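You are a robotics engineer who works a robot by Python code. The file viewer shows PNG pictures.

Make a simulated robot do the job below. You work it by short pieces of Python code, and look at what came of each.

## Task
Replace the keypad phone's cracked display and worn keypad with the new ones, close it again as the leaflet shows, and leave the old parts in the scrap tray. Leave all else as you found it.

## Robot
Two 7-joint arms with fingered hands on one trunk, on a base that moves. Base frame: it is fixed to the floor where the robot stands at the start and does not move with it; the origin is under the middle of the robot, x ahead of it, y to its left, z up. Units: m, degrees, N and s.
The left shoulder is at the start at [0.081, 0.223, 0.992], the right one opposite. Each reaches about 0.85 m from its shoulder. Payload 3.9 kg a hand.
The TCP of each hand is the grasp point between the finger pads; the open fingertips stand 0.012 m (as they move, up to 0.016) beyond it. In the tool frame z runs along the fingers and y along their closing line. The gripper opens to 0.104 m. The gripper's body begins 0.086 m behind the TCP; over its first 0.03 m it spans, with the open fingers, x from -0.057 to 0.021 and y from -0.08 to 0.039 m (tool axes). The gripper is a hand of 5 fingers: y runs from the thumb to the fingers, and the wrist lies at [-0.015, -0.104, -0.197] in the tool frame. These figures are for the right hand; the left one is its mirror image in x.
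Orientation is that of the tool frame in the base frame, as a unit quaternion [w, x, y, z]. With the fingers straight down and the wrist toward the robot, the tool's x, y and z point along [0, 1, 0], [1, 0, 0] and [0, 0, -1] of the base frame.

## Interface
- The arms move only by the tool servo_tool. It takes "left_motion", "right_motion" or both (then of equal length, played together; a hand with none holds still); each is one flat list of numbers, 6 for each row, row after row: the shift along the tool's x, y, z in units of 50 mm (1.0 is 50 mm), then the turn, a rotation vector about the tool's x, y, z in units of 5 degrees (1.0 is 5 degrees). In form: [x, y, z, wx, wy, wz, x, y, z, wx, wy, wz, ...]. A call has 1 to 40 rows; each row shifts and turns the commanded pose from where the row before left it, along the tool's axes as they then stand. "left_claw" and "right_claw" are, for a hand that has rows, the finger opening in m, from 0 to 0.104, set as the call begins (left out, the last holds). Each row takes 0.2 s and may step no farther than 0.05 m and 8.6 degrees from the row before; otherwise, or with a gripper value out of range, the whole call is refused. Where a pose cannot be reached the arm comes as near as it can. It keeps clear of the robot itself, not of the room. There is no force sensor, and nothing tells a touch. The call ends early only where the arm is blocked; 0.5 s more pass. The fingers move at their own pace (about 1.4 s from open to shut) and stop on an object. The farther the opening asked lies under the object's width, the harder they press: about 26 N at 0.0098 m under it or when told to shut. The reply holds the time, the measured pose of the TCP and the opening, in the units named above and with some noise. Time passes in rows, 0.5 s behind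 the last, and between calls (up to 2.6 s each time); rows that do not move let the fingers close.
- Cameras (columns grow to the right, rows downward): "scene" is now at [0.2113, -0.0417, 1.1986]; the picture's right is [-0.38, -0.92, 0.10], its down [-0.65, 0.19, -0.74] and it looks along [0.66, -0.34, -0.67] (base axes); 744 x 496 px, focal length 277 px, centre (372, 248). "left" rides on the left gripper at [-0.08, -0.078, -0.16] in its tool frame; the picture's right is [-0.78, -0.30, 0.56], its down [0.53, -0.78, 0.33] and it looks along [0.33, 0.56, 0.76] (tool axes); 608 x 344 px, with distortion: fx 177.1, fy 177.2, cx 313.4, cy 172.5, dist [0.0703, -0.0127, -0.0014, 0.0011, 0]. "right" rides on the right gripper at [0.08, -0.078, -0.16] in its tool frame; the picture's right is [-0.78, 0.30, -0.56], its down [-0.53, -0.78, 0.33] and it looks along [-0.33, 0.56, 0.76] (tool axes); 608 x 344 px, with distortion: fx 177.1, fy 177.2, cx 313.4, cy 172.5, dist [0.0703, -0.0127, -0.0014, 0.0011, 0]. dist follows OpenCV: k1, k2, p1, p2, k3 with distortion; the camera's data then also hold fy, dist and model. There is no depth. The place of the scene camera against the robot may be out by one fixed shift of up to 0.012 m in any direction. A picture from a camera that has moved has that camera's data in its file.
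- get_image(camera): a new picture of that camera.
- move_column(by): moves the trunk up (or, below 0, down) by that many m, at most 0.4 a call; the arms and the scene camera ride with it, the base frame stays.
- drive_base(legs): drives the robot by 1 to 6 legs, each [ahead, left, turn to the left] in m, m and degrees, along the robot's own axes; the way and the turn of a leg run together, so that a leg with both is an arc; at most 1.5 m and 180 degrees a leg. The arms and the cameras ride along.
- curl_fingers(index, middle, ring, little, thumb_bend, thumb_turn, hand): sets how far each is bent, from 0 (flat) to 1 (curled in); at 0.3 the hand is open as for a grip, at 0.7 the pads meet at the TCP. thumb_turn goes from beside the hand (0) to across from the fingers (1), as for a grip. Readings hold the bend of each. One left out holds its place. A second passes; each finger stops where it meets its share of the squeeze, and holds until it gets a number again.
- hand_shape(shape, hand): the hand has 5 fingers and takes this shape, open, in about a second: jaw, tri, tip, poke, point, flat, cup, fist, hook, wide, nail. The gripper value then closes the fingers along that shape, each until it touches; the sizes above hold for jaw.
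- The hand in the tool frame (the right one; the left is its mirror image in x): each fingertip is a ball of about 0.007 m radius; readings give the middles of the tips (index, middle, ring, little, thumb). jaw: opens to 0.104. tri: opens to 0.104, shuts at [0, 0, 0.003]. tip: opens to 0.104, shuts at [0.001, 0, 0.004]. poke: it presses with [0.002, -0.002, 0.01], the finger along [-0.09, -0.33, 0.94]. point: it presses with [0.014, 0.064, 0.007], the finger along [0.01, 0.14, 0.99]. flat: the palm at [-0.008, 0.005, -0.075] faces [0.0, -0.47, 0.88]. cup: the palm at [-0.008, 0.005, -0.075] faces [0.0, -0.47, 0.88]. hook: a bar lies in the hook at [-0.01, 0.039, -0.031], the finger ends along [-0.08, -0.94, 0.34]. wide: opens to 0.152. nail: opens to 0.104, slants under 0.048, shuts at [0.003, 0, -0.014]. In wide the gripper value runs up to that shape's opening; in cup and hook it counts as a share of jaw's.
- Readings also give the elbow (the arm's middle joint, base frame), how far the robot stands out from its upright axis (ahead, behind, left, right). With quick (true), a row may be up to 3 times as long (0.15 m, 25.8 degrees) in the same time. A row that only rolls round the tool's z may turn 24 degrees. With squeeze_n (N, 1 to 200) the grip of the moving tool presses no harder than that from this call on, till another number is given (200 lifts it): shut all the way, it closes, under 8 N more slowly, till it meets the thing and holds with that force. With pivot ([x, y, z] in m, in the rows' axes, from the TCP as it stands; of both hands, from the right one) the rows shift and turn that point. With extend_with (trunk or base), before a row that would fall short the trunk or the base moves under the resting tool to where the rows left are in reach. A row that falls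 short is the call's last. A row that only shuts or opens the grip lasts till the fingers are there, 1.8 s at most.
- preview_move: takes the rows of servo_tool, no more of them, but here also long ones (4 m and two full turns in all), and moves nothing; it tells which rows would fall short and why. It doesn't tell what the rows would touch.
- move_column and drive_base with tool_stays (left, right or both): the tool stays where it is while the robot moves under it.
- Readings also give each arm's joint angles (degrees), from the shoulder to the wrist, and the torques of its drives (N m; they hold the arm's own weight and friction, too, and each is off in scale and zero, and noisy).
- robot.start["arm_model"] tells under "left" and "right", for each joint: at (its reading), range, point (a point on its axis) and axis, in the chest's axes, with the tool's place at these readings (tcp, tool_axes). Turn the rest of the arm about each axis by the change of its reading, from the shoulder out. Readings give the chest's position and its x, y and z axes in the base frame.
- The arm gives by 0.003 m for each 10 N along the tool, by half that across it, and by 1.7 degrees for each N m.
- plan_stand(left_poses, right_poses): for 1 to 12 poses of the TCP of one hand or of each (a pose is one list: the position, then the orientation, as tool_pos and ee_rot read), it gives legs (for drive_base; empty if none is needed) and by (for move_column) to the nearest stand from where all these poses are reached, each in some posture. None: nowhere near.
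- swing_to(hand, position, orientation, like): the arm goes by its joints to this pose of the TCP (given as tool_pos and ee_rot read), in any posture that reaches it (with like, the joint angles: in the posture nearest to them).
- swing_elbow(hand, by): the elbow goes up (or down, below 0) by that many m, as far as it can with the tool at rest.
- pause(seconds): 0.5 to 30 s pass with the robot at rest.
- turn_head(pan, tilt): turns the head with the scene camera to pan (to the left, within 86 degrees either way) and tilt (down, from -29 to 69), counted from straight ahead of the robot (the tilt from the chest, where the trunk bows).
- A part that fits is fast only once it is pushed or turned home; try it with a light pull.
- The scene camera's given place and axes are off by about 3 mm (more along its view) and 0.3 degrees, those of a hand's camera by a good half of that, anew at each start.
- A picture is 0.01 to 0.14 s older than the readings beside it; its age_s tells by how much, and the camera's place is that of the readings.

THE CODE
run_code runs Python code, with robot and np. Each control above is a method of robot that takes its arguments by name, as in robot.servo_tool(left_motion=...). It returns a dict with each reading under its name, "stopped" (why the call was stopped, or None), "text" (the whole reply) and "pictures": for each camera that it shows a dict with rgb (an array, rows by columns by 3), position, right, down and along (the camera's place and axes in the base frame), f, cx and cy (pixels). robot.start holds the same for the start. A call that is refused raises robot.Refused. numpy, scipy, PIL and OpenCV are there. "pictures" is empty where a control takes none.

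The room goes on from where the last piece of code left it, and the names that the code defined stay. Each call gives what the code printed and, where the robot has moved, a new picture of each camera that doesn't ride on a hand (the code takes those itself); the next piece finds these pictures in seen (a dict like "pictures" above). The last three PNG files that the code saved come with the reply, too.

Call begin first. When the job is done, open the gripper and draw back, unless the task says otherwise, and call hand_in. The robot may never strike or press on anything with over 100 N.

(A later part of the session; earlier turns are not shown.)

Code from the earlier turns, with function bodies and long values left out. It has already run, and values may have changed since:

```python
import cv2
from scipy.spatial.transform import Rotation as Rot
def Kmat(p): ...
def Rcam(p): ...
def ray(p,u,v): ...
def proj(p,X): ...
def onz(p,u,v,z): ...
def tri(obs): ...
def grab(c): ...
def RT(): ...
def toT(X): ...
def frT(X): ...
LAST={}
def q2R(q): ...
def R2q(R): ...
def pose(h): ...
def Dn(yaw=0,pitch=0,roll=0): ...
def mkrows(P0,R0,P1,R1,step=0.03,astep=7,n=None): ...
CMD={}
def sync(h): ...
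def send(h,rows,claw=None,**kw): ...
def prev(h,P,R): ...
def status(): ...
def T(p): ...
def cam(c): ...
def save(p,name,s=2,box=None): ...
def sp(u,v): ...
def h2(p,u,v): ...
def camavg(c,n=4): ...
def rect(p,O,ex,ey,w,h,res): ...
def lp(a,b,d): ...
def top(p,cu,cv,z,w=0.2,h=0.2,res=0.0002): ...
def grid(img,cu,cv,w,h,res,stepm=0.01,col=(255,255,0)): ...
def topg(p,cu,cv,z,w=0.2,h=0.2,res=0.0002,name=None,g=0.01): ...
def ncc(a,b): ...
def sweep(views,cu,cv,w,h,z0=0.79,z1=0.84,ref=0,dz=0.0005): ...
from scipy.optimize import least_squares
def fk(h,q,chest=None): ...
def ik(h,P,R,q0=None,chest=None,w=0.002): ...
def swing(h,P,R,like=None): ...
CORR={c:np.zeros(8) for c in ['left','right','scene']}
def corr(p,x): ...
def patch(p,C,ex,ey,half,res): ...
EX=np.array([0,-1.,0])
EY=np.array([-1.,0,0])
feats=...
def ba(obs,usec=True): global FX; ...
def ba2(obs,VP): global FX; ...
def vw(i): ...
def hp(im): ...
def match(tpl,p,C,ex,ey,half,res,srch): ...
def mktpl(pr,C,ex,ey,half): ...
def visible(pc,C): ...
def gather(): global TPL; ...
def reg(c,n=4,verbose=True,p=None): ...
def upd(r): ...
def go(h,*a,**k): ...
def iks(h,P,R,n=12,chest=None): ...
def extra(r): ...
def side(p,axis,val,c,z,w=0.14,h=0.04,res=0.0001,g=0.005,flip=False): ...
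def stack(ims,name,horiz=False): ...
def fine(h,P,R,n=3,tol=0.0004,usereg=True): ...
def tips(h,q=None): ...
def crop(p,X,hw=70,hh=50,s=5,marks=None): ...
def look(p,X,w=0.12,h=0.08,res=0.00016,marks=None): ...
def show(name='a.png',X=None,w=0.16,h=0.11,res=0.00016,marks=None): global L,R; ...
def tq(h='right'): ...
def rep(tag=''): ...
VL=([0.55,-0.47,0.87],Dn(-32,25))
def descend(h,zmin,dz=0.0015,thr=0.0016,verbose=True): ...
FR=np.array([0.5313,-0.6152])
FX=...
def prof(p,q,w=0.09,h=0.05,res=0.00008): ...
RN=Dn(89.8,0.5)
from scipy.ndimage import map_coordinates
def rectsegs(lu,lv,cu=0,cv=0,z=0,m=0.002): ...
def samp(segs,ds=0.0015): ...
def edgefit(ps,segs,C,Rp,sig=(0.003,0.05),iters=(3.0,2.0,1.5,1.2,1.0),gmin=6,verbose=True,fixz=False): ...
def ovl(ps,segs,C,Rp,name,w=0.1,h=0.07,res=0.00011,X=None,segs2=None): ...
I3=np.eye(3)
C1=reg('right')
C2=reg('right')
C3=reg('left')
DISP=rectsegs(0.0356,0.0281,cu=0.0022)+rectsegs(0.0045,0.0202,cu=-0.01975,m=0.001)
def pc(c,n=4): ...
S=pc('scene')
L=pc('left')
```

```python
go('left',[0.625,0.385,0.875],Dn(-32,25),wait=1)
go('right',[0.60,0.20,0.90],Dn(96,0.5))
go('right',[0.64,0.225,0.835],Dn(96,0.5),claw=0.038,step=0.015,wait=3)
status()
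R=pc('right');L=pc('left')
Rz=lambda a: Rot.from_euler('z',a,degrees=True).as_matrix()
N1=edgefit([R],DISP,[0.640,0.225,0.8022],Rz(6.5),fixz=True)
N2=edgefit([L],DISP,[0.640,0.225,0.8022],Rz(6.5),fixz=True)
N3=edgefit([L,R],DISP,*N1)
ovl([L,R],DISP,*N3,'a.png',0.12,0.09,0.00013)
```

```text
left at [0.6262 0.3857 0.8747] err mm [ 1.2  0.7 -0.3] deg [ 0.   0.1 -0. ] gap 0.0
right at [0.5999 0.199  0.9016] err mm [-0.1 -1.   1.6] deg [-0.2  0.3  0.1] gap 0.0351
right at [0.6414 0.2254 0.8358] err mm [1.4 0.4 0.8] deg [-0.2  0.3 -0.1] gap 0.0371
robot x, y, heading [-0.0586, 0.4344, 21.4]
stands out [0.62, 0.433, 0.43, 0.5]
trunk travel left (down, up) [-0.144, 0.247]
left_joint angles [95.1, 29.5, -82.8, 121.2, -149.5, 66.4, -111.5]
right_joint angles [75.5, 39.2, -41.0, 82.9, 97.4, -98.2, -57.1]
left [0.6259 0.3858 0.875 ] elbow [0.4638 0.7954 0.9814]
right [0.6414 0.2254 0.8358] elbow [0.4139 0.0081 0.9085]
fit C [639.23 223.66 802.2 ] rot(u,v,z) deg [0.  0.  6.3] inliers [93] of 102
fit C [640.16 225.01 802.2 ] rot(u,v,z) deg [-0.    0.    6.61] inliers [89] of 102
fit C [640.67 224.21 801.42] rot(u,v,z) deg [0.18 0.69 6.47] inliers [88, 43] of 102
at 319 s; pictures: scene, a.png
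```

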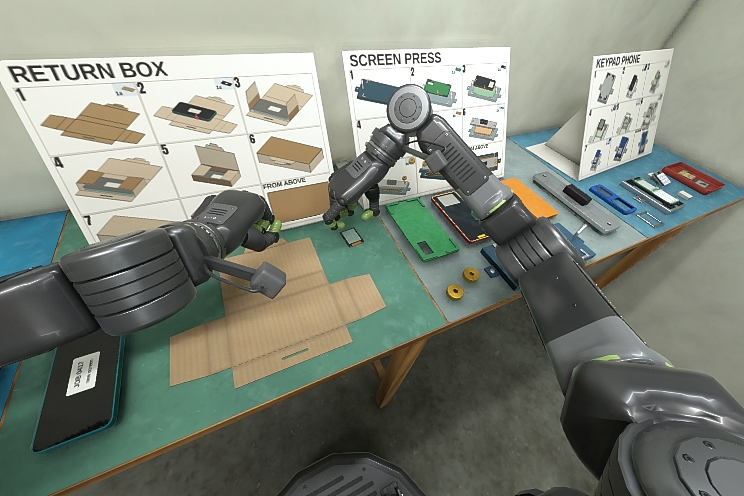

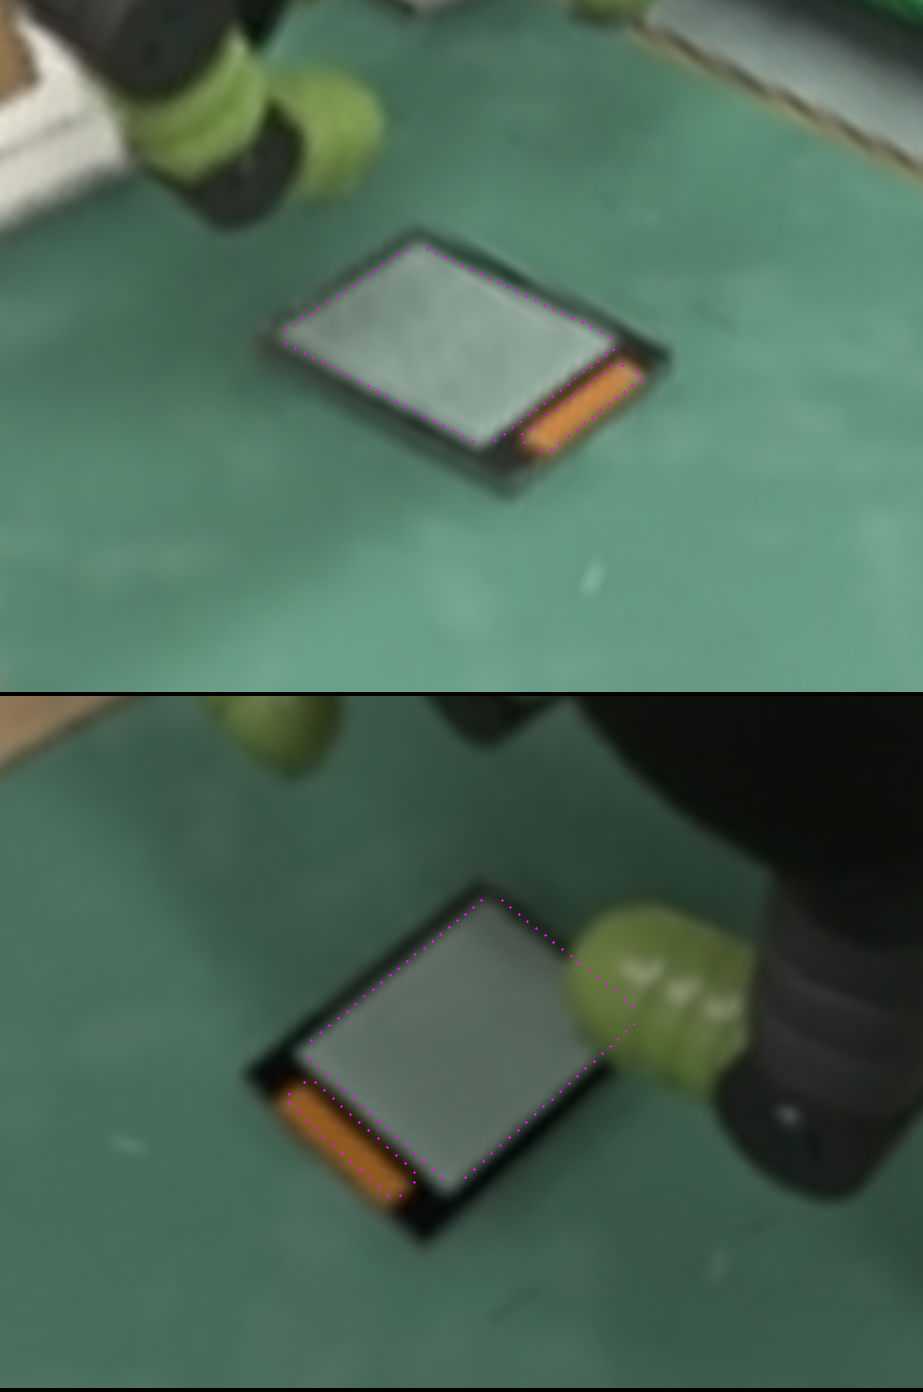

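```python
upd(robot.swing_elbow(hand='right',by=0.13)); status()
print(pose('right')[0]-CMD['right'][0])
R=pc('right')
N1=edgefit([R],DISP,[0.6395,0.224,0.8022],Rz(6.4),fixz=True)
print([x.round(3) for x in fk('right',LAST['right_joint angles'])[2]])
```

```text
robot x, y, heading [-0.0586, 0.4344, 21.4]
stands out [0.618, 0.433, 0.43, 0.527]
trunk travel left (down, up) [-0.144, 0.247]
left_joint angles [94.9, 29.5, -83.0, 121.0, -149.6, 66.2, -111.5]
right_joint angles [108.5, 48.8, -96.4, 82.8, 128.4, -72.7, -67.9]
left [0.6259 0.3857 0.8744] elbow [0.4661 0.7957 0.9795]
right [0.6412 0.225  0.8357] elbow [ 0.403  -0.0283  1.038 ]
[0.0012 0.     0.0007]
fit C [639.34 223.57 802.2 ] rot(u,v,z) deg [0.   0.   6.34] inliers [91] of 102
[array([0.174, 0.273, 1.016]), array([0.174, 0.204, 1.016]), array([0.239, 0.13 , 1.023]), array([ 0.404, -0.029,  1.039]), array([0.496, 0.008, 1.038]), array([0.667, 0.123, 1.033]), array([0.663, 0.156, 0.989])]
at 321 s; pictures: scene
```

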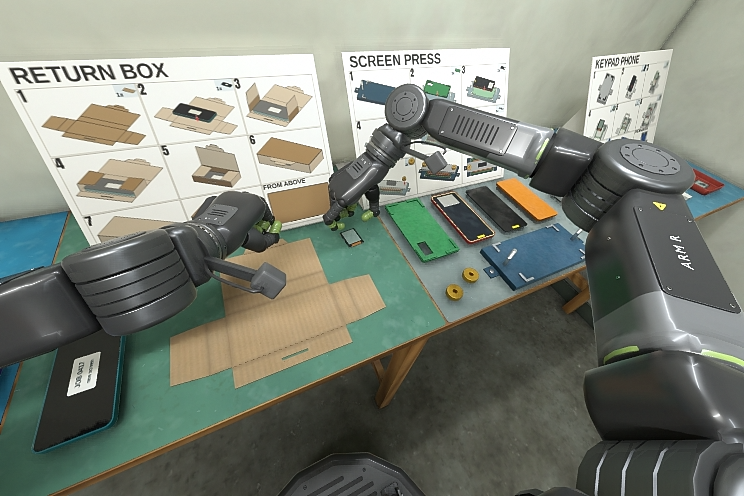

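```python
RD=Dn(96.3,0.7)
def rel_disp(z=0.8022):
    global R,N1
    R=pc('right',2); N1=edgefit([R],DISP,N1[0],N1[1],fixz=True,verbose=False)
    P,Rr=R['tcp']; d=N1[1].T@(N1[0]-P)
    print('disp-TCP in part axes mm',(d*1000).round(1),'yaw',np.degrees(Rot.from_matrix(N1[1]).as_rotvec()[2]).round(1),'tcp',P,'elbow z',LAST['right_elbow'][2]); return d
go('right',[0.6412,0.2243,0.805],RD,step=0.008,wait=1)
for i in range(3):
    d=rel_disp(); e=N1[1]@np.array([d[0]+0.003,d[1]+0.0008,0])
    if np.linalg.norm(e)<0.0008: break
    go('right',d=e,wait=1,verbose=False)
go('right',d=[0,0,-0.008],step=0.004,wait=1)
d=rel_disp()
L=pc('left')
stack([look(p,N1[0],0.12,0.08,0.00013) for p in (L,R)],'a.png')
```

```text
right at [0.6419 0.2235 0.8055] err mm [ 0.7 -0.8  0.5] deg [-0.4  0.2 -0.4] gap 0.0371
disp-TCP in part axes mm [-1.4 -0.3 -3.3] yaw 6.4 tcp [0.6419 0.2235 0.8055] elbow z 1.0265
disp-TCP in part axes mm [-3.4  0.9 -4. ] yaw 6.6 tcp [0.6424 0.2238 0.8062] elbow z 1.0256
disp-TCP in part axes mm [-2.5 -0.9 -3.7] yaw 6.5 tcp [0.643  0.2249 0.8059] elbow z 1.0269
right at [0.6426 0.224  0.7976] err mm [ 0.4 -2.6  0.6] deg [-0.4  0.1 -0.3] gap 0.0371
disp-TCP in part axes mm [-1.9  1.3  4.6] yaw 6.3 tcp [0.6426 0.224  0.7976] elbow z 1.0216
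at 324 s; pictures: scene, a.png
```

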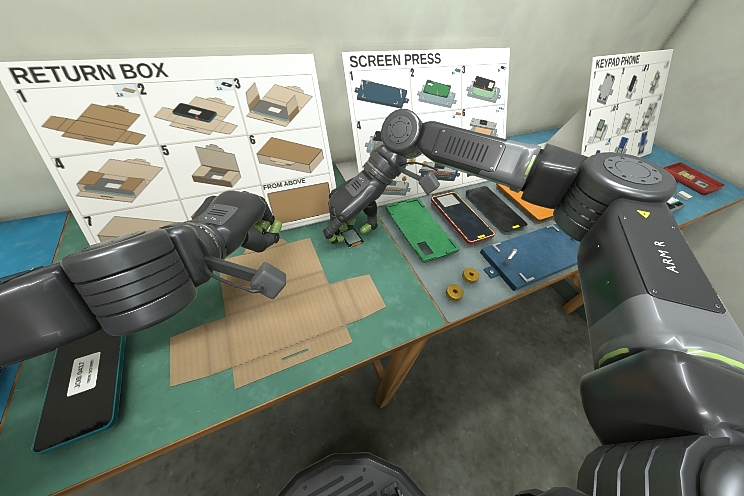

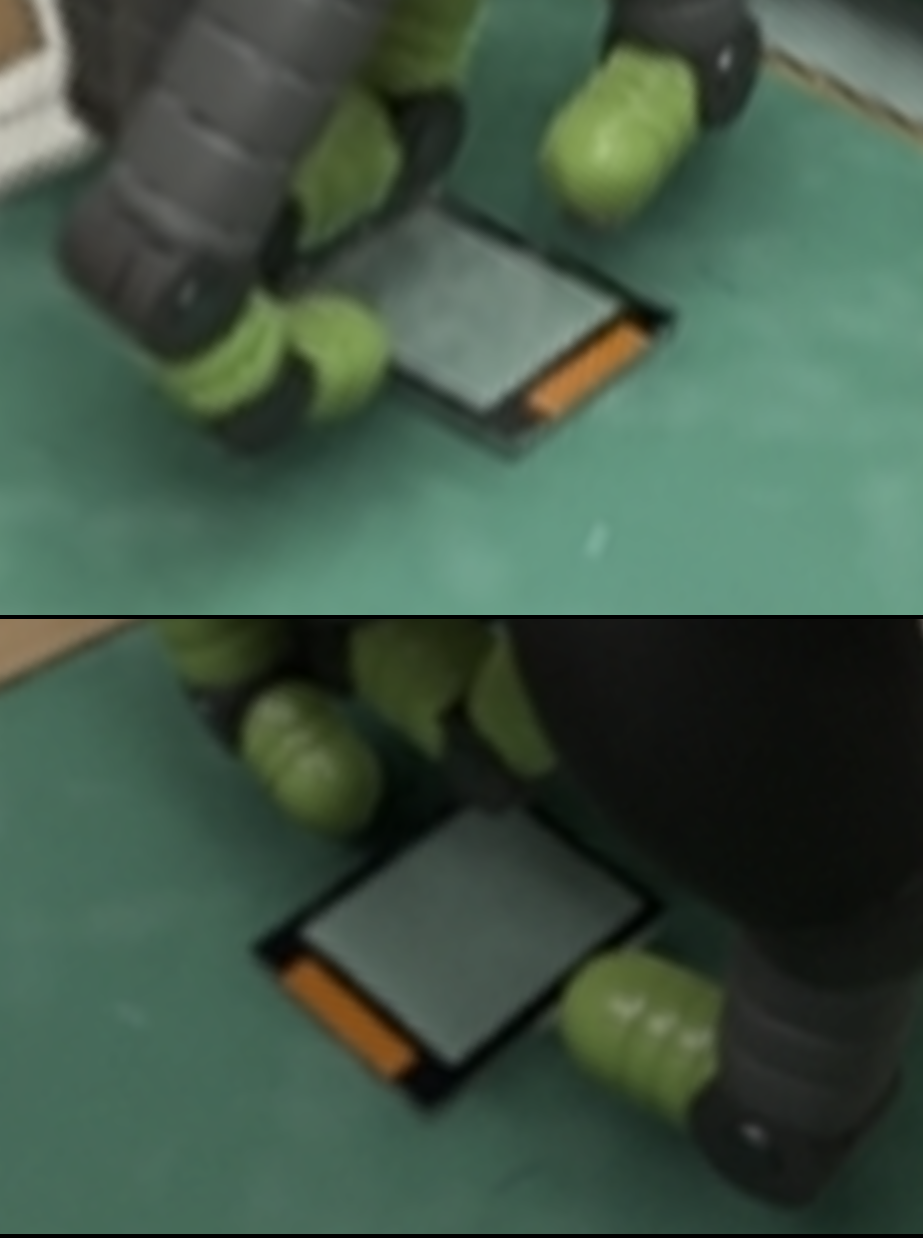

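```python
go('right',d=[0.0008,0.0012,-0.001],wait=1); rel_disp()
t0=tq()
for i in range(7):
    go('right',d=[0,0,-0.001],verbose=False); t=tq(); print('cmd %.4f read %.4f'%(CMD['right'][0][2],pose('right')[0][2]),t)
    if pose('right')[0][2]-CMD['right'][0][2]>0.0017: break
rel_disp()
go('right',d=[0,0,0.001],claw=0.0,squeeze_n=6,wait=8)
print(LAST['right_fingertips'],tq())
go('right',d=[0,0,0.016],step=0.004,wait=1)
R=pc('right');L=pc('left')
N1=edgefit([R],DISP,R['tcp'][0]+[-0.003,-0.001,0.009],Rz(6.4),sig=(0.002,0.15))
print('rel',(N1[0]-R['tcp'][0])*1000)
N2=edgefit([L],DISP,N1[0]+[0.001,0.001,0],N1[1],sig=(0.002,0.15))
stack([look(p,N1[0],0.12,0.08,0.00013) for p in (L,R)],'a.png')
```

```text
right at [0.6454 0.2258 0.7959] err mm [ 2.4 -2.  -0.1] deg [-0.4  0.2 -0.2] gap 0.0371
disp-TCP in part axes mm [-4.8  0.5  6.3] yaw 6.3 tcp [0.6454 0.2258 0.7959] elbow z 1.019
cmd 0.7950 read 0.7945 [16.69  0.02 10.6  -0.14  0.94  0.35 -0.03]
cmd 0.7940 read 0.7939 [16.79  0.25 10.26 -0.31  0.77  0.3  -0.05]
cmd 0.7930 read 0.7940 [16.67  0.16 10.09 -0.26  0.79  0.23 -0.01]
cmd 0.7920 read 0.7935 [15.51 -0.9   9.33  0.24  0.76  0.25  0.01]
cmd 0.7910 read 0.7930 [14.31 -1.23  8.23 -0.2   0.61  0.1  -0.04]
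disp-TCP in part axes mm [-3.6 -0.7  9.2] yaw 6.3 tcp [0.6436 0.2262 0.793 ] elbow z 1.0207
right at [0.6438 0.2261 0.7933] err mm [ 0.8 -1.7  1.3] deg [ 0.1  0.  -0.2] gap 0.0292
[[0.0017, 0.0209, -0.0138], [-0.009, -0.0019, -0.0583], [-0.0257, -0.0052, -0.0656], [-0.0366, -0.0061, -0.0697], [0.0018, -0.0235, -0.0142]] [14.99 -0.23  8.63  0.1   0.61  0.23 -0.02]
right at [0.6404 0.2264 0.8096] err mm [-2.6 -1.3  1.6] deg [ 0.   0.1 -0.2] gap 0.0285
fit C [637.95 224.45 817.52] rot(u,v,z) deg [-0.35 -3.84  6.65] inliers [91] of 102
rel [-2.4507 -1.9948  7.9174]
fit C [639.01 225.67 817.33] rot(u,v,z) deg [ 0.32 -2.33  2.28] inliers [54] of 102
at 330 s; pictures: scene, a.png
```

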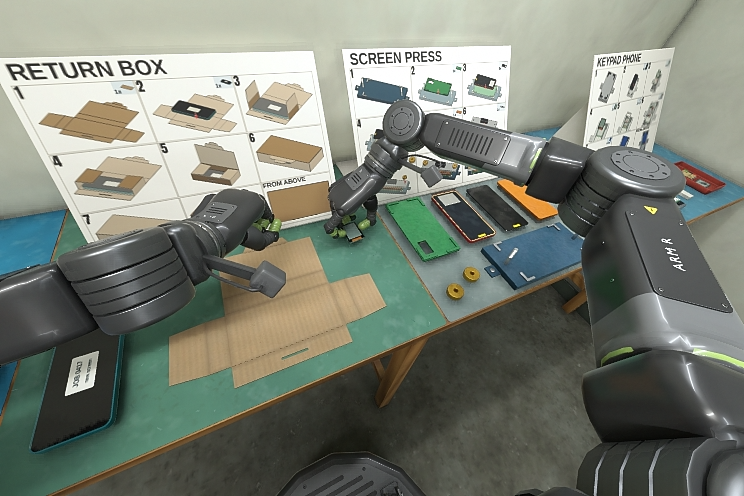

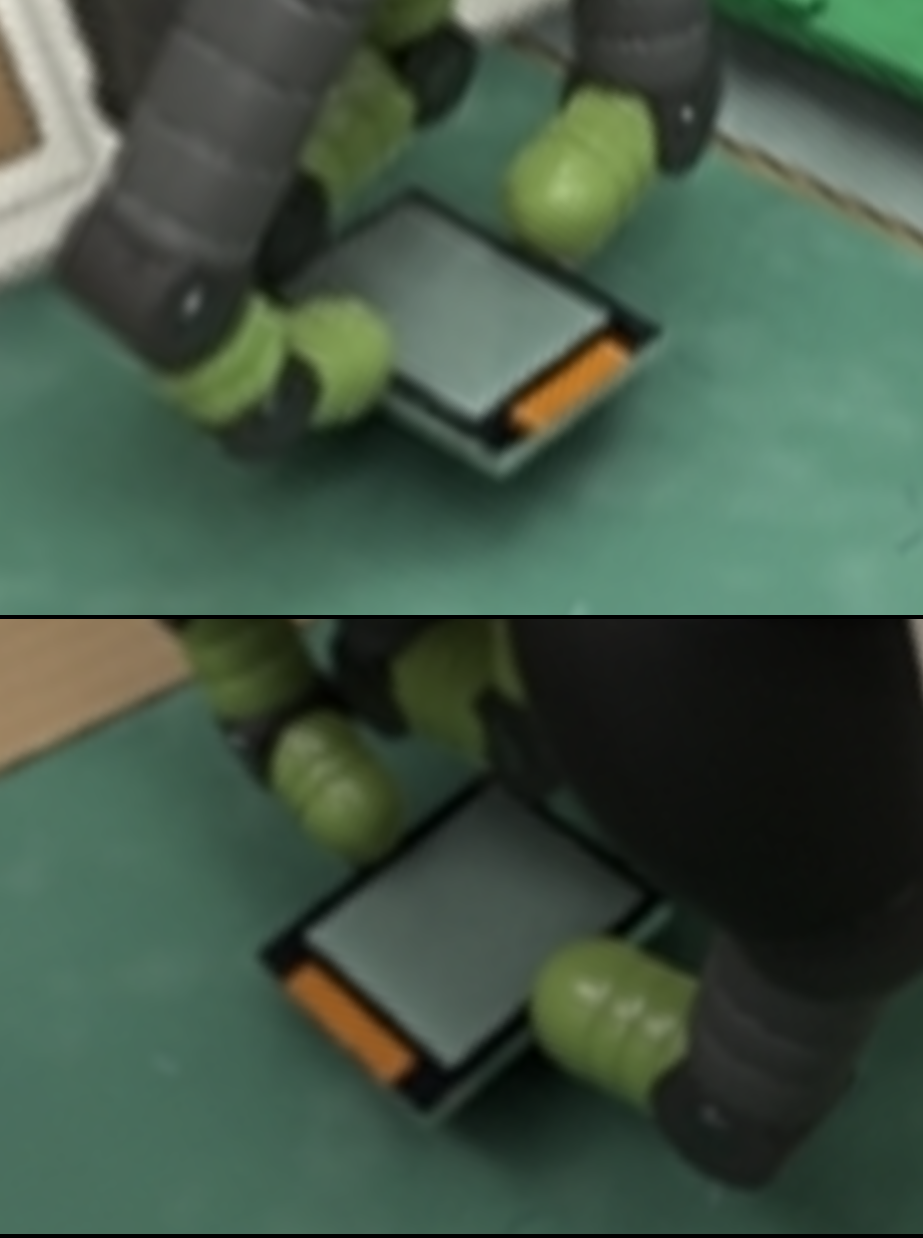

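```python
def inhand(segs,rel,verbose=True,p=None):
    "pose of the held part in the tool frame, from the right camera alone"
    q=pc('right',2) if p is None else p; P,Rr=q['tcp']
    C,Rp=edgefit([q],segs,P+Rr@rel[0],Rr@rel[1],sig=(0.0015,0.1),verbose=False)
    out=(Rr.T@(C-P),Rr.T@Rp)
    if verbose: print('in hand',(out[0]*1000).round(1),np.degrees(Rot.from_matrix(Dn(90)@out[1]).as_rotvec()).round(1),'gap',LAST['right_finger_gap'])
    return out
P,Rr=R['tcp']; REL=(Rr.T@(N1[0]-P),Rr.T@N1[1])
REL=inhand(DISP,REL)
go('right',[0.61,0.22,0.86],step=0.012)
REL=inhand(DISP,REL)
go('left',[0.55,0.38,0.97],Dn(-32,20))
REL=inhand(DISP,REL)
go('right',[0.565,0.15,0.895],RN,step=0.015,astep=3)
REL=inhand(DISP,REL)
status()
```

```text
in hand [ 2.6 -1.5 -7.8] [-1.2 -4.   0.5] gap 0.0285
right at [0.6083 0.2205 0.86  ] err mm [-1.7  0.5  0. ] deg [ 0.   0.1 -0.2] gap 0.0285
in hand [ 1.8 -2.4 -7.8] [-0.2 -4.9  0.2] gap 0.0285
left at [0.5509 0.3797 0.9714] err mm [ 0.9 -0.3  1.4] deg [ 0.2  0.  -0.2] gap 0.0
in hand [ 1.6 -2.3 -7.8] [-0.5 -4.5  0.2] gap 0.0285
right at [0.5646 0.1494 0.8953] err mm [-0.4 -0.6  0.3] deg [-0.1  0.2 -0. ] gap 0.0287
in hand [ 1.1 -3.5 -7.7] [ 1.4 -5.4 -0.2] gap 0.0287
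robot x, y, heading [-0.0586, 0.4344, 21.4]
stands out [0.528, 0.435, 0.411, 0.588]
trunk travel left (down, up) [-0.144, 0.247]
left_joint angles [110.2, 25.0, -72.6, 127.8, -126.0, 83.0, -109.3]
right_joint angles [120.5, 68.1, -97.2, 98.8, 129.9, -78.5, -59.7]
left [0.5508 0.3801 0.9712] elbow [0.4762 0.7694 1.0539]
right [0.5646 0.1494 0.8953] elbow [ 0.3105 -0.0925  1.0521]
at 335 s; pictures: scene
```

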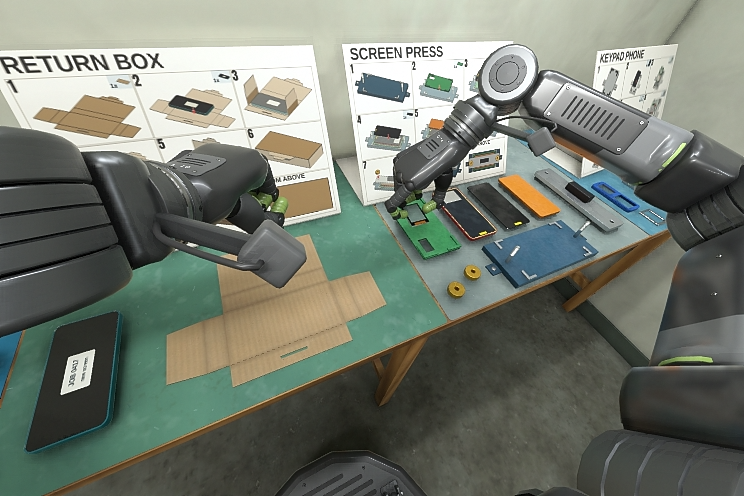

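```python
print(LAST['right_fingertips'])
for i in range(2):
    upd(robot.pause(seconds=1.5)); REL=inhand(DISP,REL); print(LAST['right_fingertips'][0],LAST['right_fingertips'][4])
R=pc('right');L=pc('left');P,Rr=R['tcp']
ovl([L,R],DISP,P+Rr@REL[0],Rr@REL[1],'a.png',0.1,0.07,0.00012)
```

```text
[[0.0016, 0.0207, -0.014], [-0.0086, -0.0013, -0.0585], [-0.0256, -0.0035, -0.0666], [-0.0381, -0.0044, -0.0698], [0.0018, -0.0235, -0.0142]]
in hand [ 2.9 -3.1 -8.1] [  3.3 -13.9   0.5] gap 0.0287
[0.0016, 0.0207, -0.014] [0.0018, -0.0235, -0.0142]
in hand [ 3.  -3.  -8.3] [  3.7 -14.3   0.4] gap 0.0287
[0.0016, 0.0207, -0.014] [0.0018, -0.0235, -0.0142]
at 338 s; pictures: scene, a.png
```

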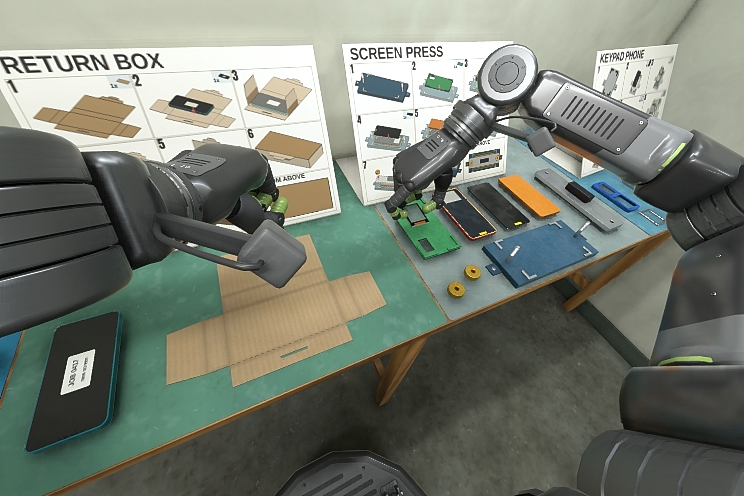

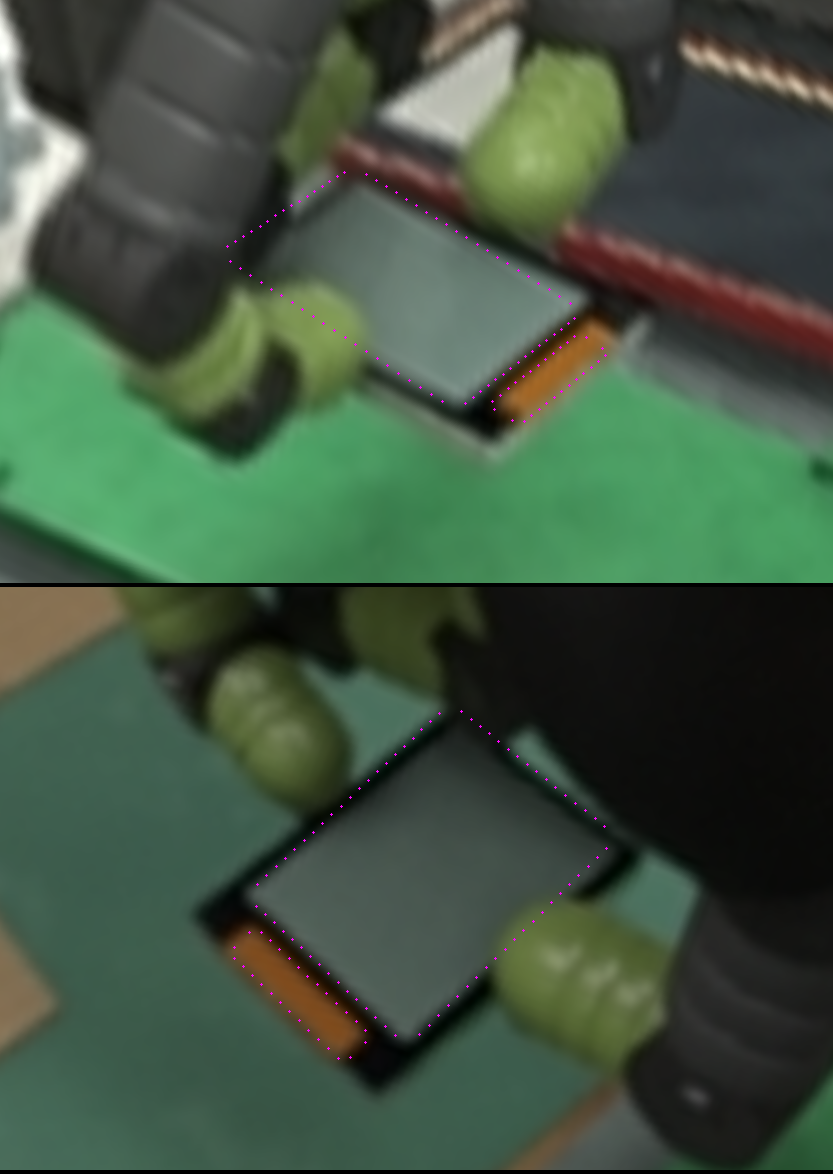

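```python
def rectsegs(lu,lv,cu=0,cv=0,z=0,m=0.002,pol=0):
    a,b=lu/2,lv/2
    return [([cu-a+m,cv+s*b,z],[cu+a-m,cv+s*b,z],[0,-s*pol,0]) for s in(1,-1)]+[([cu+s*a,cv-b+m,z],[cu+s*a,cv+b-m,z],[-s*pol,0,0]) for s in(1,-1)]
def samp(segs,ds=0.0015):
    P=[];Tn=[];Nn=[]
    for sg in segs:
        a=np.array(sg[0],float);b=np.array(sg[1],float);n=max(2,int(np.linalg.norm(b-a)/ds))
        for t in np.linspace(0,1,n): P.append(a+(b-a)*t);Tn.append((b-a)/np.linalg.norm(b-a));Nn.append(sg[2] if len(sg)>2 else [0,0,0])
    return np.array(P),np.array(Tn),np.array(Nn,float)
def edgefit(ps,segs,C,Rp,sig=(0.003,0.05),iters=(3.0,2.0,1.5,1.2,1.0),gmin=6,verbose=True,fixz=False,chan=(0.4,0.4,0.2)):
    M,Tn,Nn=samp(segs); C=np.array(C,float); C0,R0=C.copy(),Rp.copy()
    ims=[cv2.GaussianBlur(p['rgb'].astype(np.float32),(0,0),0.4) for p in ps]
    from scipy.ndimage import spline_filter
    sp_=[[spline_filter(im[...,c],3) for c in range(3)] for im in ims]
    for rad in iters:
        data=[]
        for p,im,sf in zip(ps,ims,sp_):
            X=C+M@Rp.T; uv=proj(p,X); t=proj(p,X+0.0005*Tn@Rp.T)-uv; t/=np.linalg.norm(t,axis=1,keepdims=True); nn=np.c_[-t[:,1],t[:,0]]
            pol=np.sign(np.round(((proj(p,X+0.0005*Nn@Rp.T)-uv)*nn).sum(1),6))
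            s=np.arange(-rad-0.6,rad+0.61,0.1); pts=uv[:,None,:]+s[None,:,None]*nn[:,None,:]
            pr=np.stack([map_coordinates(sf[c],[pts[...,1],pts[...,0]],order=3,mode='nearest',prefilter=False) for c in range(3)],-1)
            dd=pr[:,10:]-pr[:,:-10]; g=np.linalg.norm(dd,axis=2); sc=s[5:-5]
            g=np.where(pol[:,None]!=0,1.7*pol[:,None]*(dd@np.array(chan)),g)
            loc=np.zeros_like(g,bool); loc[:,1:-1]=(g[:,1:-1]>=g[:,:-2])&(g[:,1:-1]>g[:,2:])
            sco=np.where(loc,g*np.exp(-0.5*(sc/rad)**2),0); k=sco.argmax(1); gg=g[np.arange(len(k)),k]
            ok=(sco.max(1)>0)&(gg>gmin)&(uv[:,0]>3)&(uv[:,0]<im.shape[1]-4)&(uv[:,1]>3)&(uv[:,1]<im.shape[0]-4)
            data.append((p,ok,uv+sc[k][:,None]*nn,nn,np.clip(gg/40,0.3,1)))
        def f(x):
            Cn=C+x[:3];Rn=Rot.from_rotvec(x[3:]).as_matrix()@Rp; X=Cn+M@Rn.T; r=[]
            for p,ok,q,nn,w in data:
                if not ok.any(): continue
                e=((proj(p,X[ok])-q[ok])*nn[ok]).sum(1)/0.25; sc=max(1,rad*rad*0.6)
                r.append(w[ok]*np.sign(e)*sc*np.sqrt(np.log1p((e/sc)**2)))
            s0=np.array([sig[0]]*3); s1=np.array([sig[1]]*3)
            if fixz: s0[2]=1e-5; s1[:2]=1e-4
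            return np.r_[np.concatenate(r),(Cn-C0)/s0*2,Rot.from_matrix(Rn@R0.T).as_rotvec()/s1*2]
        x=least_squares(f,np.zeros(6),x_scale=[.001]*3+[.03]*3).x
        C=C+x[:3];Rp=Rot.from_rotvec(x[3:]).as_matrix()@Rp
    inl=[int((np.abs(((proj(p,(C+M@Rp.T)[ok])-q[ok])*nn[ok]).sum(1))<0.35).sum()) if ok.any() else 0 for p,ok,q,nn,w in data]
    if verbose: print('fit C',(C*1000).round(2),'rot(u,v,z) deg',np.degrees(Rot.from_matrix(Rp).as_rotvec()).round(2),'inliers',inl,'of',len(M))
    return C,Rp
DISP=rectsegs(0.0356,0.0281,cu=0.0022,pol=1)+rectsegs(0.0045,0.0202,cu=-0.01975,m=0.001,pol=1)
DT=edgefit([C1,C2,C3],DISP,[*FR,0.8237],I3)
REL0=(np.array([0.0026,-0.0015,-0.0078]),Dn(90).T@Rot.from_euler('y',-4,degrees=True).as_matrix())
REL=inhand(DISP,REL0,p=R);REL=inhand(DISP,REL,p=R)
ovl([L,R],DISP,P+Rr@REL[0],Rr@REL[1],'a.png',0.1,0.07,0.00012)
```

```text
fit C [ 531.31 -615.24  823.76] rot(u,v,z) deg [ 0.39  0.33 -0.16] inliers [60, 101, 99] of 102
in hand [ 3.2 -3.4 -7.4] [ 1.9 -5.   0.1] gap 0.0287
in hand [ 3.4 -3.6 -7.7] [ 1.7 -4.8  0.1] gap 0.0287
at 338 s; pictures: a.png
```

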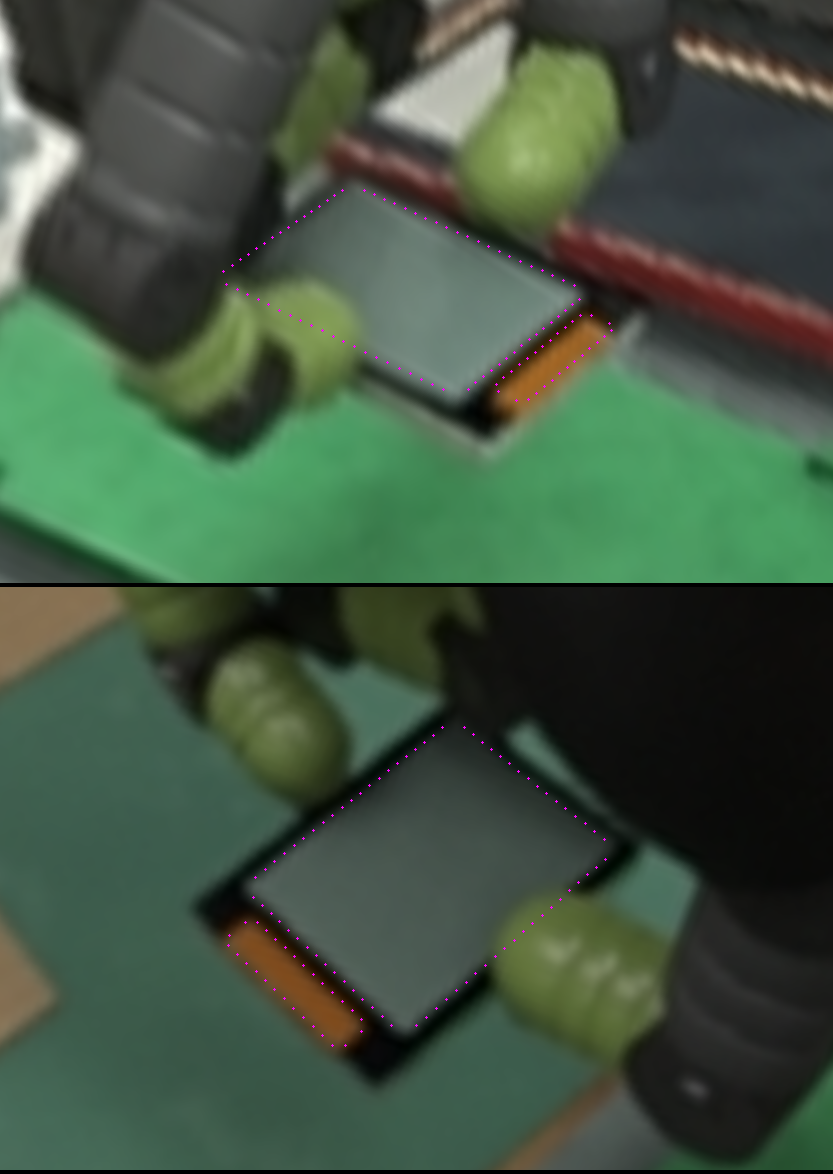

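```python
Rb=R
upd(robot.drive_base(legs=[[-0.043,0,0],[0,-0.728,0]]))
sync('left');sync('right');status()
print(toT([*LAST['robot x, y, heading'][:2],0]))
Ra=pc('right')
stack([cv2.resize(p['rgb'][130:250,270:380],None,fx=6,fy=6,interpolation=cv2.INTER_CUBIC) for p in (Rb,Ra)],'a.png',True)
L=reg('left');R=reg('right')
```

```text
robot x, y, heading [0.1685, -0.2685, 21.3]
stands out [0.528, 0.435, 0.41, 0.589]
trunk travel left (down, up) [-0.139, 0.252]
left_joint angles [110.2, 25.0, -72.6, 127.8, -126.0, 83.0, -109.3]
right_joint angles [120.5, 68.2, -97.1, 99.0, 129.6, -78.4, -59.8]
left [ 0.5077 -0.3593  0.9708] elbow [0.438  0.0302 1.0537]
right [ 0.5232 -0.5919  0.8962] elbow [ 0.2666 -0.8334  1.0489]
[ 0.0595 -0.3114  0.    ]
left reg n 25 in 25 med 0.11 true tcp [ 0.5091 -0.359   0.9716] minus read mm [1.4 0.3 0.8]
right reg n 13 in 10 med 0.15 true tcp [ 0.5223 -0.5913  0.896 ] minus read mm [-1.   0.6 -0.2]
at 343 s; pictures: scene, a.png
```

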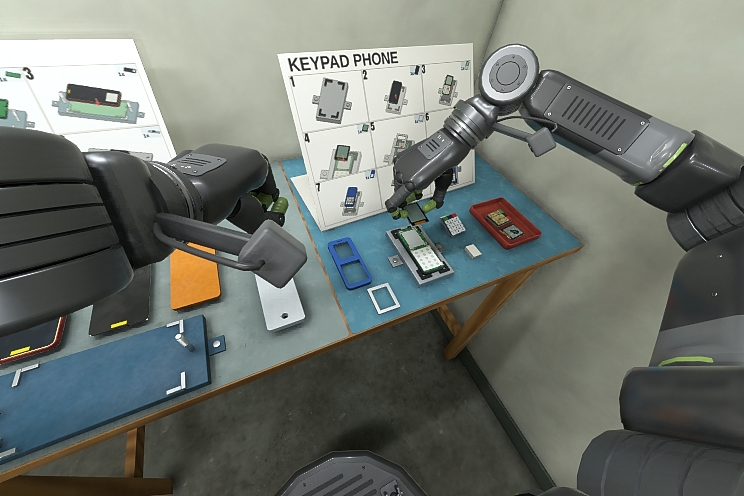

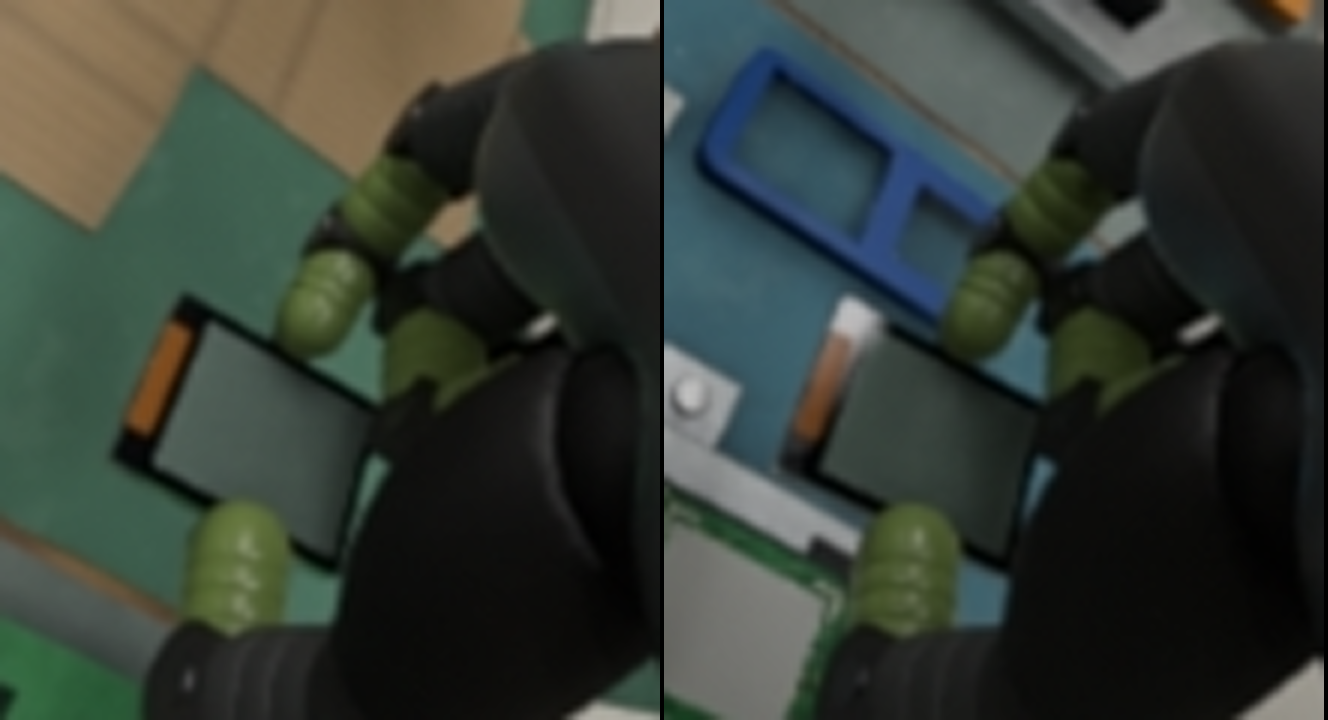

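```python
go('left',*VL,wait=1)
L=reg('left')
stack([topg(L,0.531,-0.615,0.8208,0.056,0.066,0.0001)],'b.png')
for (u,v) in [(0.508,-0.599),(0.508,-0.631)]:
    C=np.array([u,v,0.821]); feats.append((C,EX,EY,0.007,None)); FX=np.vstack([FX,C]); TPL.append(mktpl(L,C,EX,EY,0.007))
go('right',[0.5343,-0.6132,0.83],RN,step=0.012,wait=2)
def meas(segs,rel,name=None,sig=(0.002,0.08),n=2,w=0.1,h=0.07,res=0.00012,tgt=None,**k):
    global L,R
    L=reg('left',n=n,verbose=False);R=reg('right',n=n,verbose=False); P,Rr=R['tcp']
    C,Rp=edgefit([L,R],segs,P+Rr@rel[0],Rr@rel[1],sig=sig,**k)
    if name: ovl([L,R],segs,C,Rp,name,w,h,res,segs2=None if tgt is None else tgt[0]+samp(segs)[0]@tgt[1].T)
    return C,Rp,(Rr.T@(C-P),Rr.T@Rp)
REL=(np.array([0.003,-0.002,-0.008]),REL[1])
C,Rp,REL=meas(DISP,REL,'a.png');print(REL[0],R['tcp'][0]); status()
```

```text
left at [ 0.5507 -0.4716  0.8693] err mm [ 0.7 -1.6 -0.7] deg [-0.4 -0.  -0.3] gap 0.0
left reg n 18 in 18 med 0.12 true tcp [ 0.55   -0.4717  0.8703] minus read mm [-0.7 -0.1  1. ]
right at [ 0.534  -0.6126  0.8302] err mm [-0.3  0.6  0.2] deg [ 0.3 -0.  -0.2] gap 0.0279
fit C [ 529.83 -614.11  836.74] rot(u,v,z) deg [-0.67 -7.6  -1.78] inliers [80, 44] of 102
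[ 0.0043 -0.0016 -0.0068] [ 0.5341 -0.6124  0.8299]
robot x, y, heading [0.1685, -0.2686, 21.3]
stands out [0.536, 0.435, 0.306, 0.591]
trunk travel left (down, up) [-0.139, 0.252]
left_joint angles [99.1, 7.9, -87.3, 112.3, -152.8, 75.7, -101.5]
right_joint angles [111.8, 69.5, -98.1, 96.2, 127.6, -73.8, -68.5]
left [ 0.5506 -0.4717  0.8694] elbow [ 0.459  -0.0625  0.9921]
right [ 0.534  -0.6126  0.8302] elbow [ 0.2639 -0.8361  1.0266]
at 347 s; pictures: scene, b.png, a.png
```

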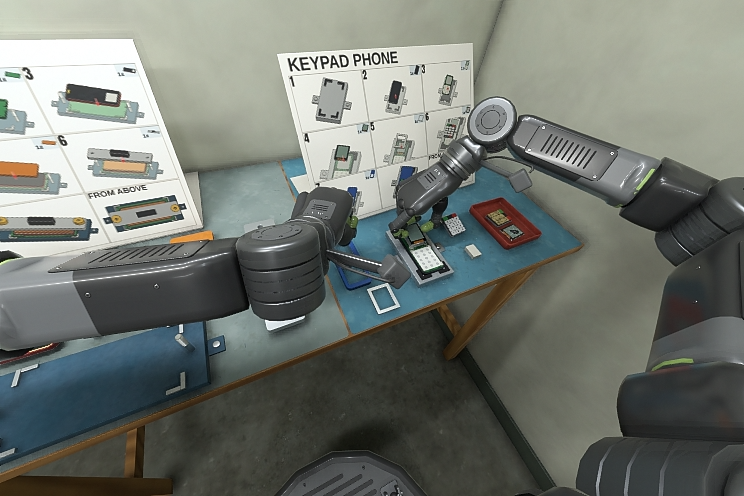

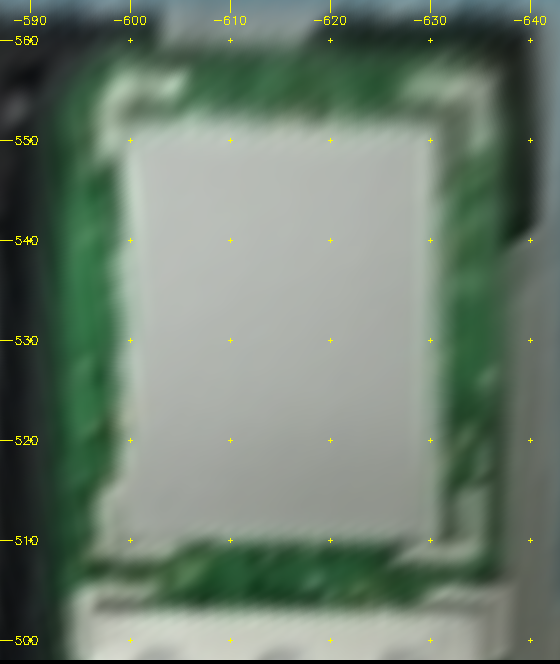

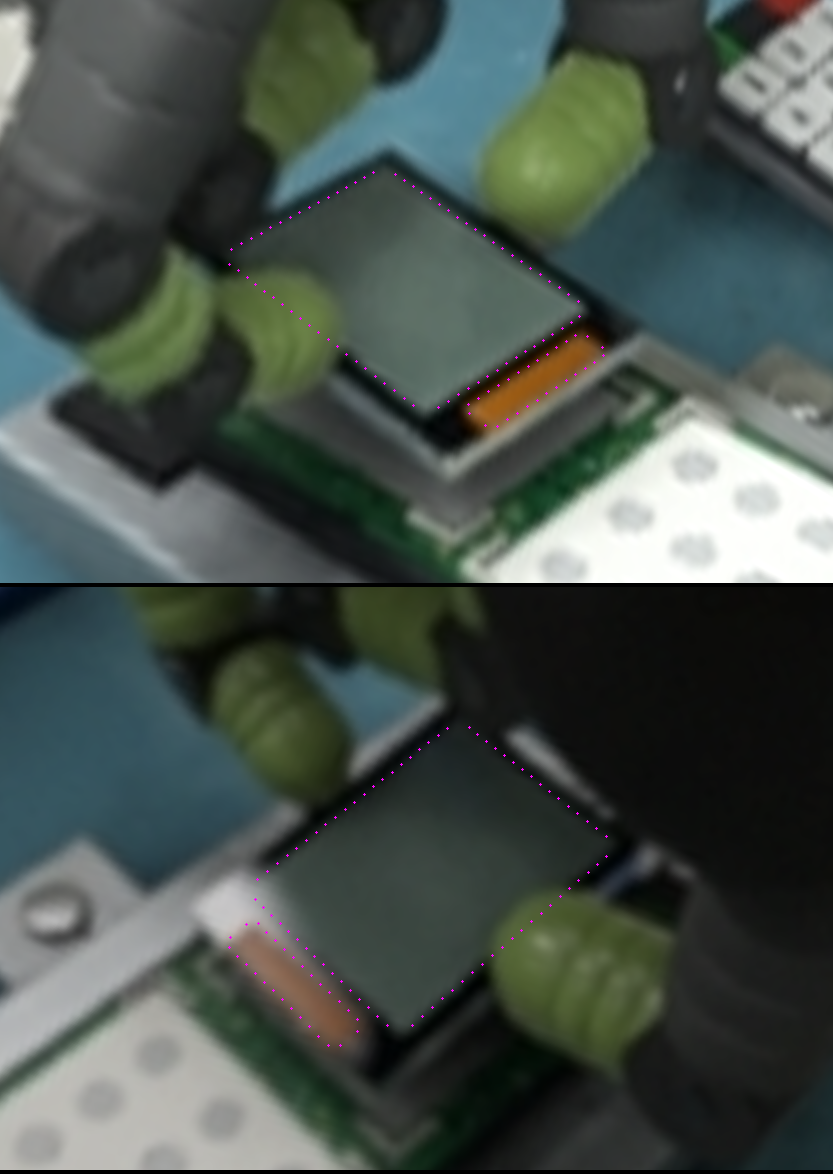

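```python
RT0=Rz(-0.15)
def nudge(C,Rp,Ct,Rt=RT0,rot=True,gain=1.0,step=0.004,wait=1):
    Pt,_=R['tcp']
    dR=Rt@Rp.T if rot else I3
    newP=np.array(Ct)+dR@(Pt-C)
    go('right',CMD['right'][0]+gain*(newP-Pt),dR@CMD['right'][1],step=step,astep=3,wait=wait,verbose=False)
nudge(C,Rp,[0.5313,-0.6152,0.833])
C,Rp,REL=meas(DISP,REL,'a.png');print(REL[0],R['tcp'][0])
nudge(C,Rp,[0.5313,-0.6152,0.8283])
C,Rp,REL=meas(DISP,REL,'b.png');print(REL[0],R['tcp'][0])
```

```text
fit C [ 531.55 -613.77  833.75] rot(u,v,z) deg [-0.41 -0.62  0.16] inliers [75, 92] of 102
[ 0.0034 -0.0018 -0.0078] [ 0.5339 -0.6117  0.8257]
fit C [ 531.3 -615.7  827.9] rot(u,v,z) deg [ 0.1  -0.54  0.  ] inliers [80, 88] of 102
[ 0.0037 -0.0003 -0.0085] [ 0.5337 -0.6151  0.8189]
at 348 s; pictures: scene, a.png, b.png
```

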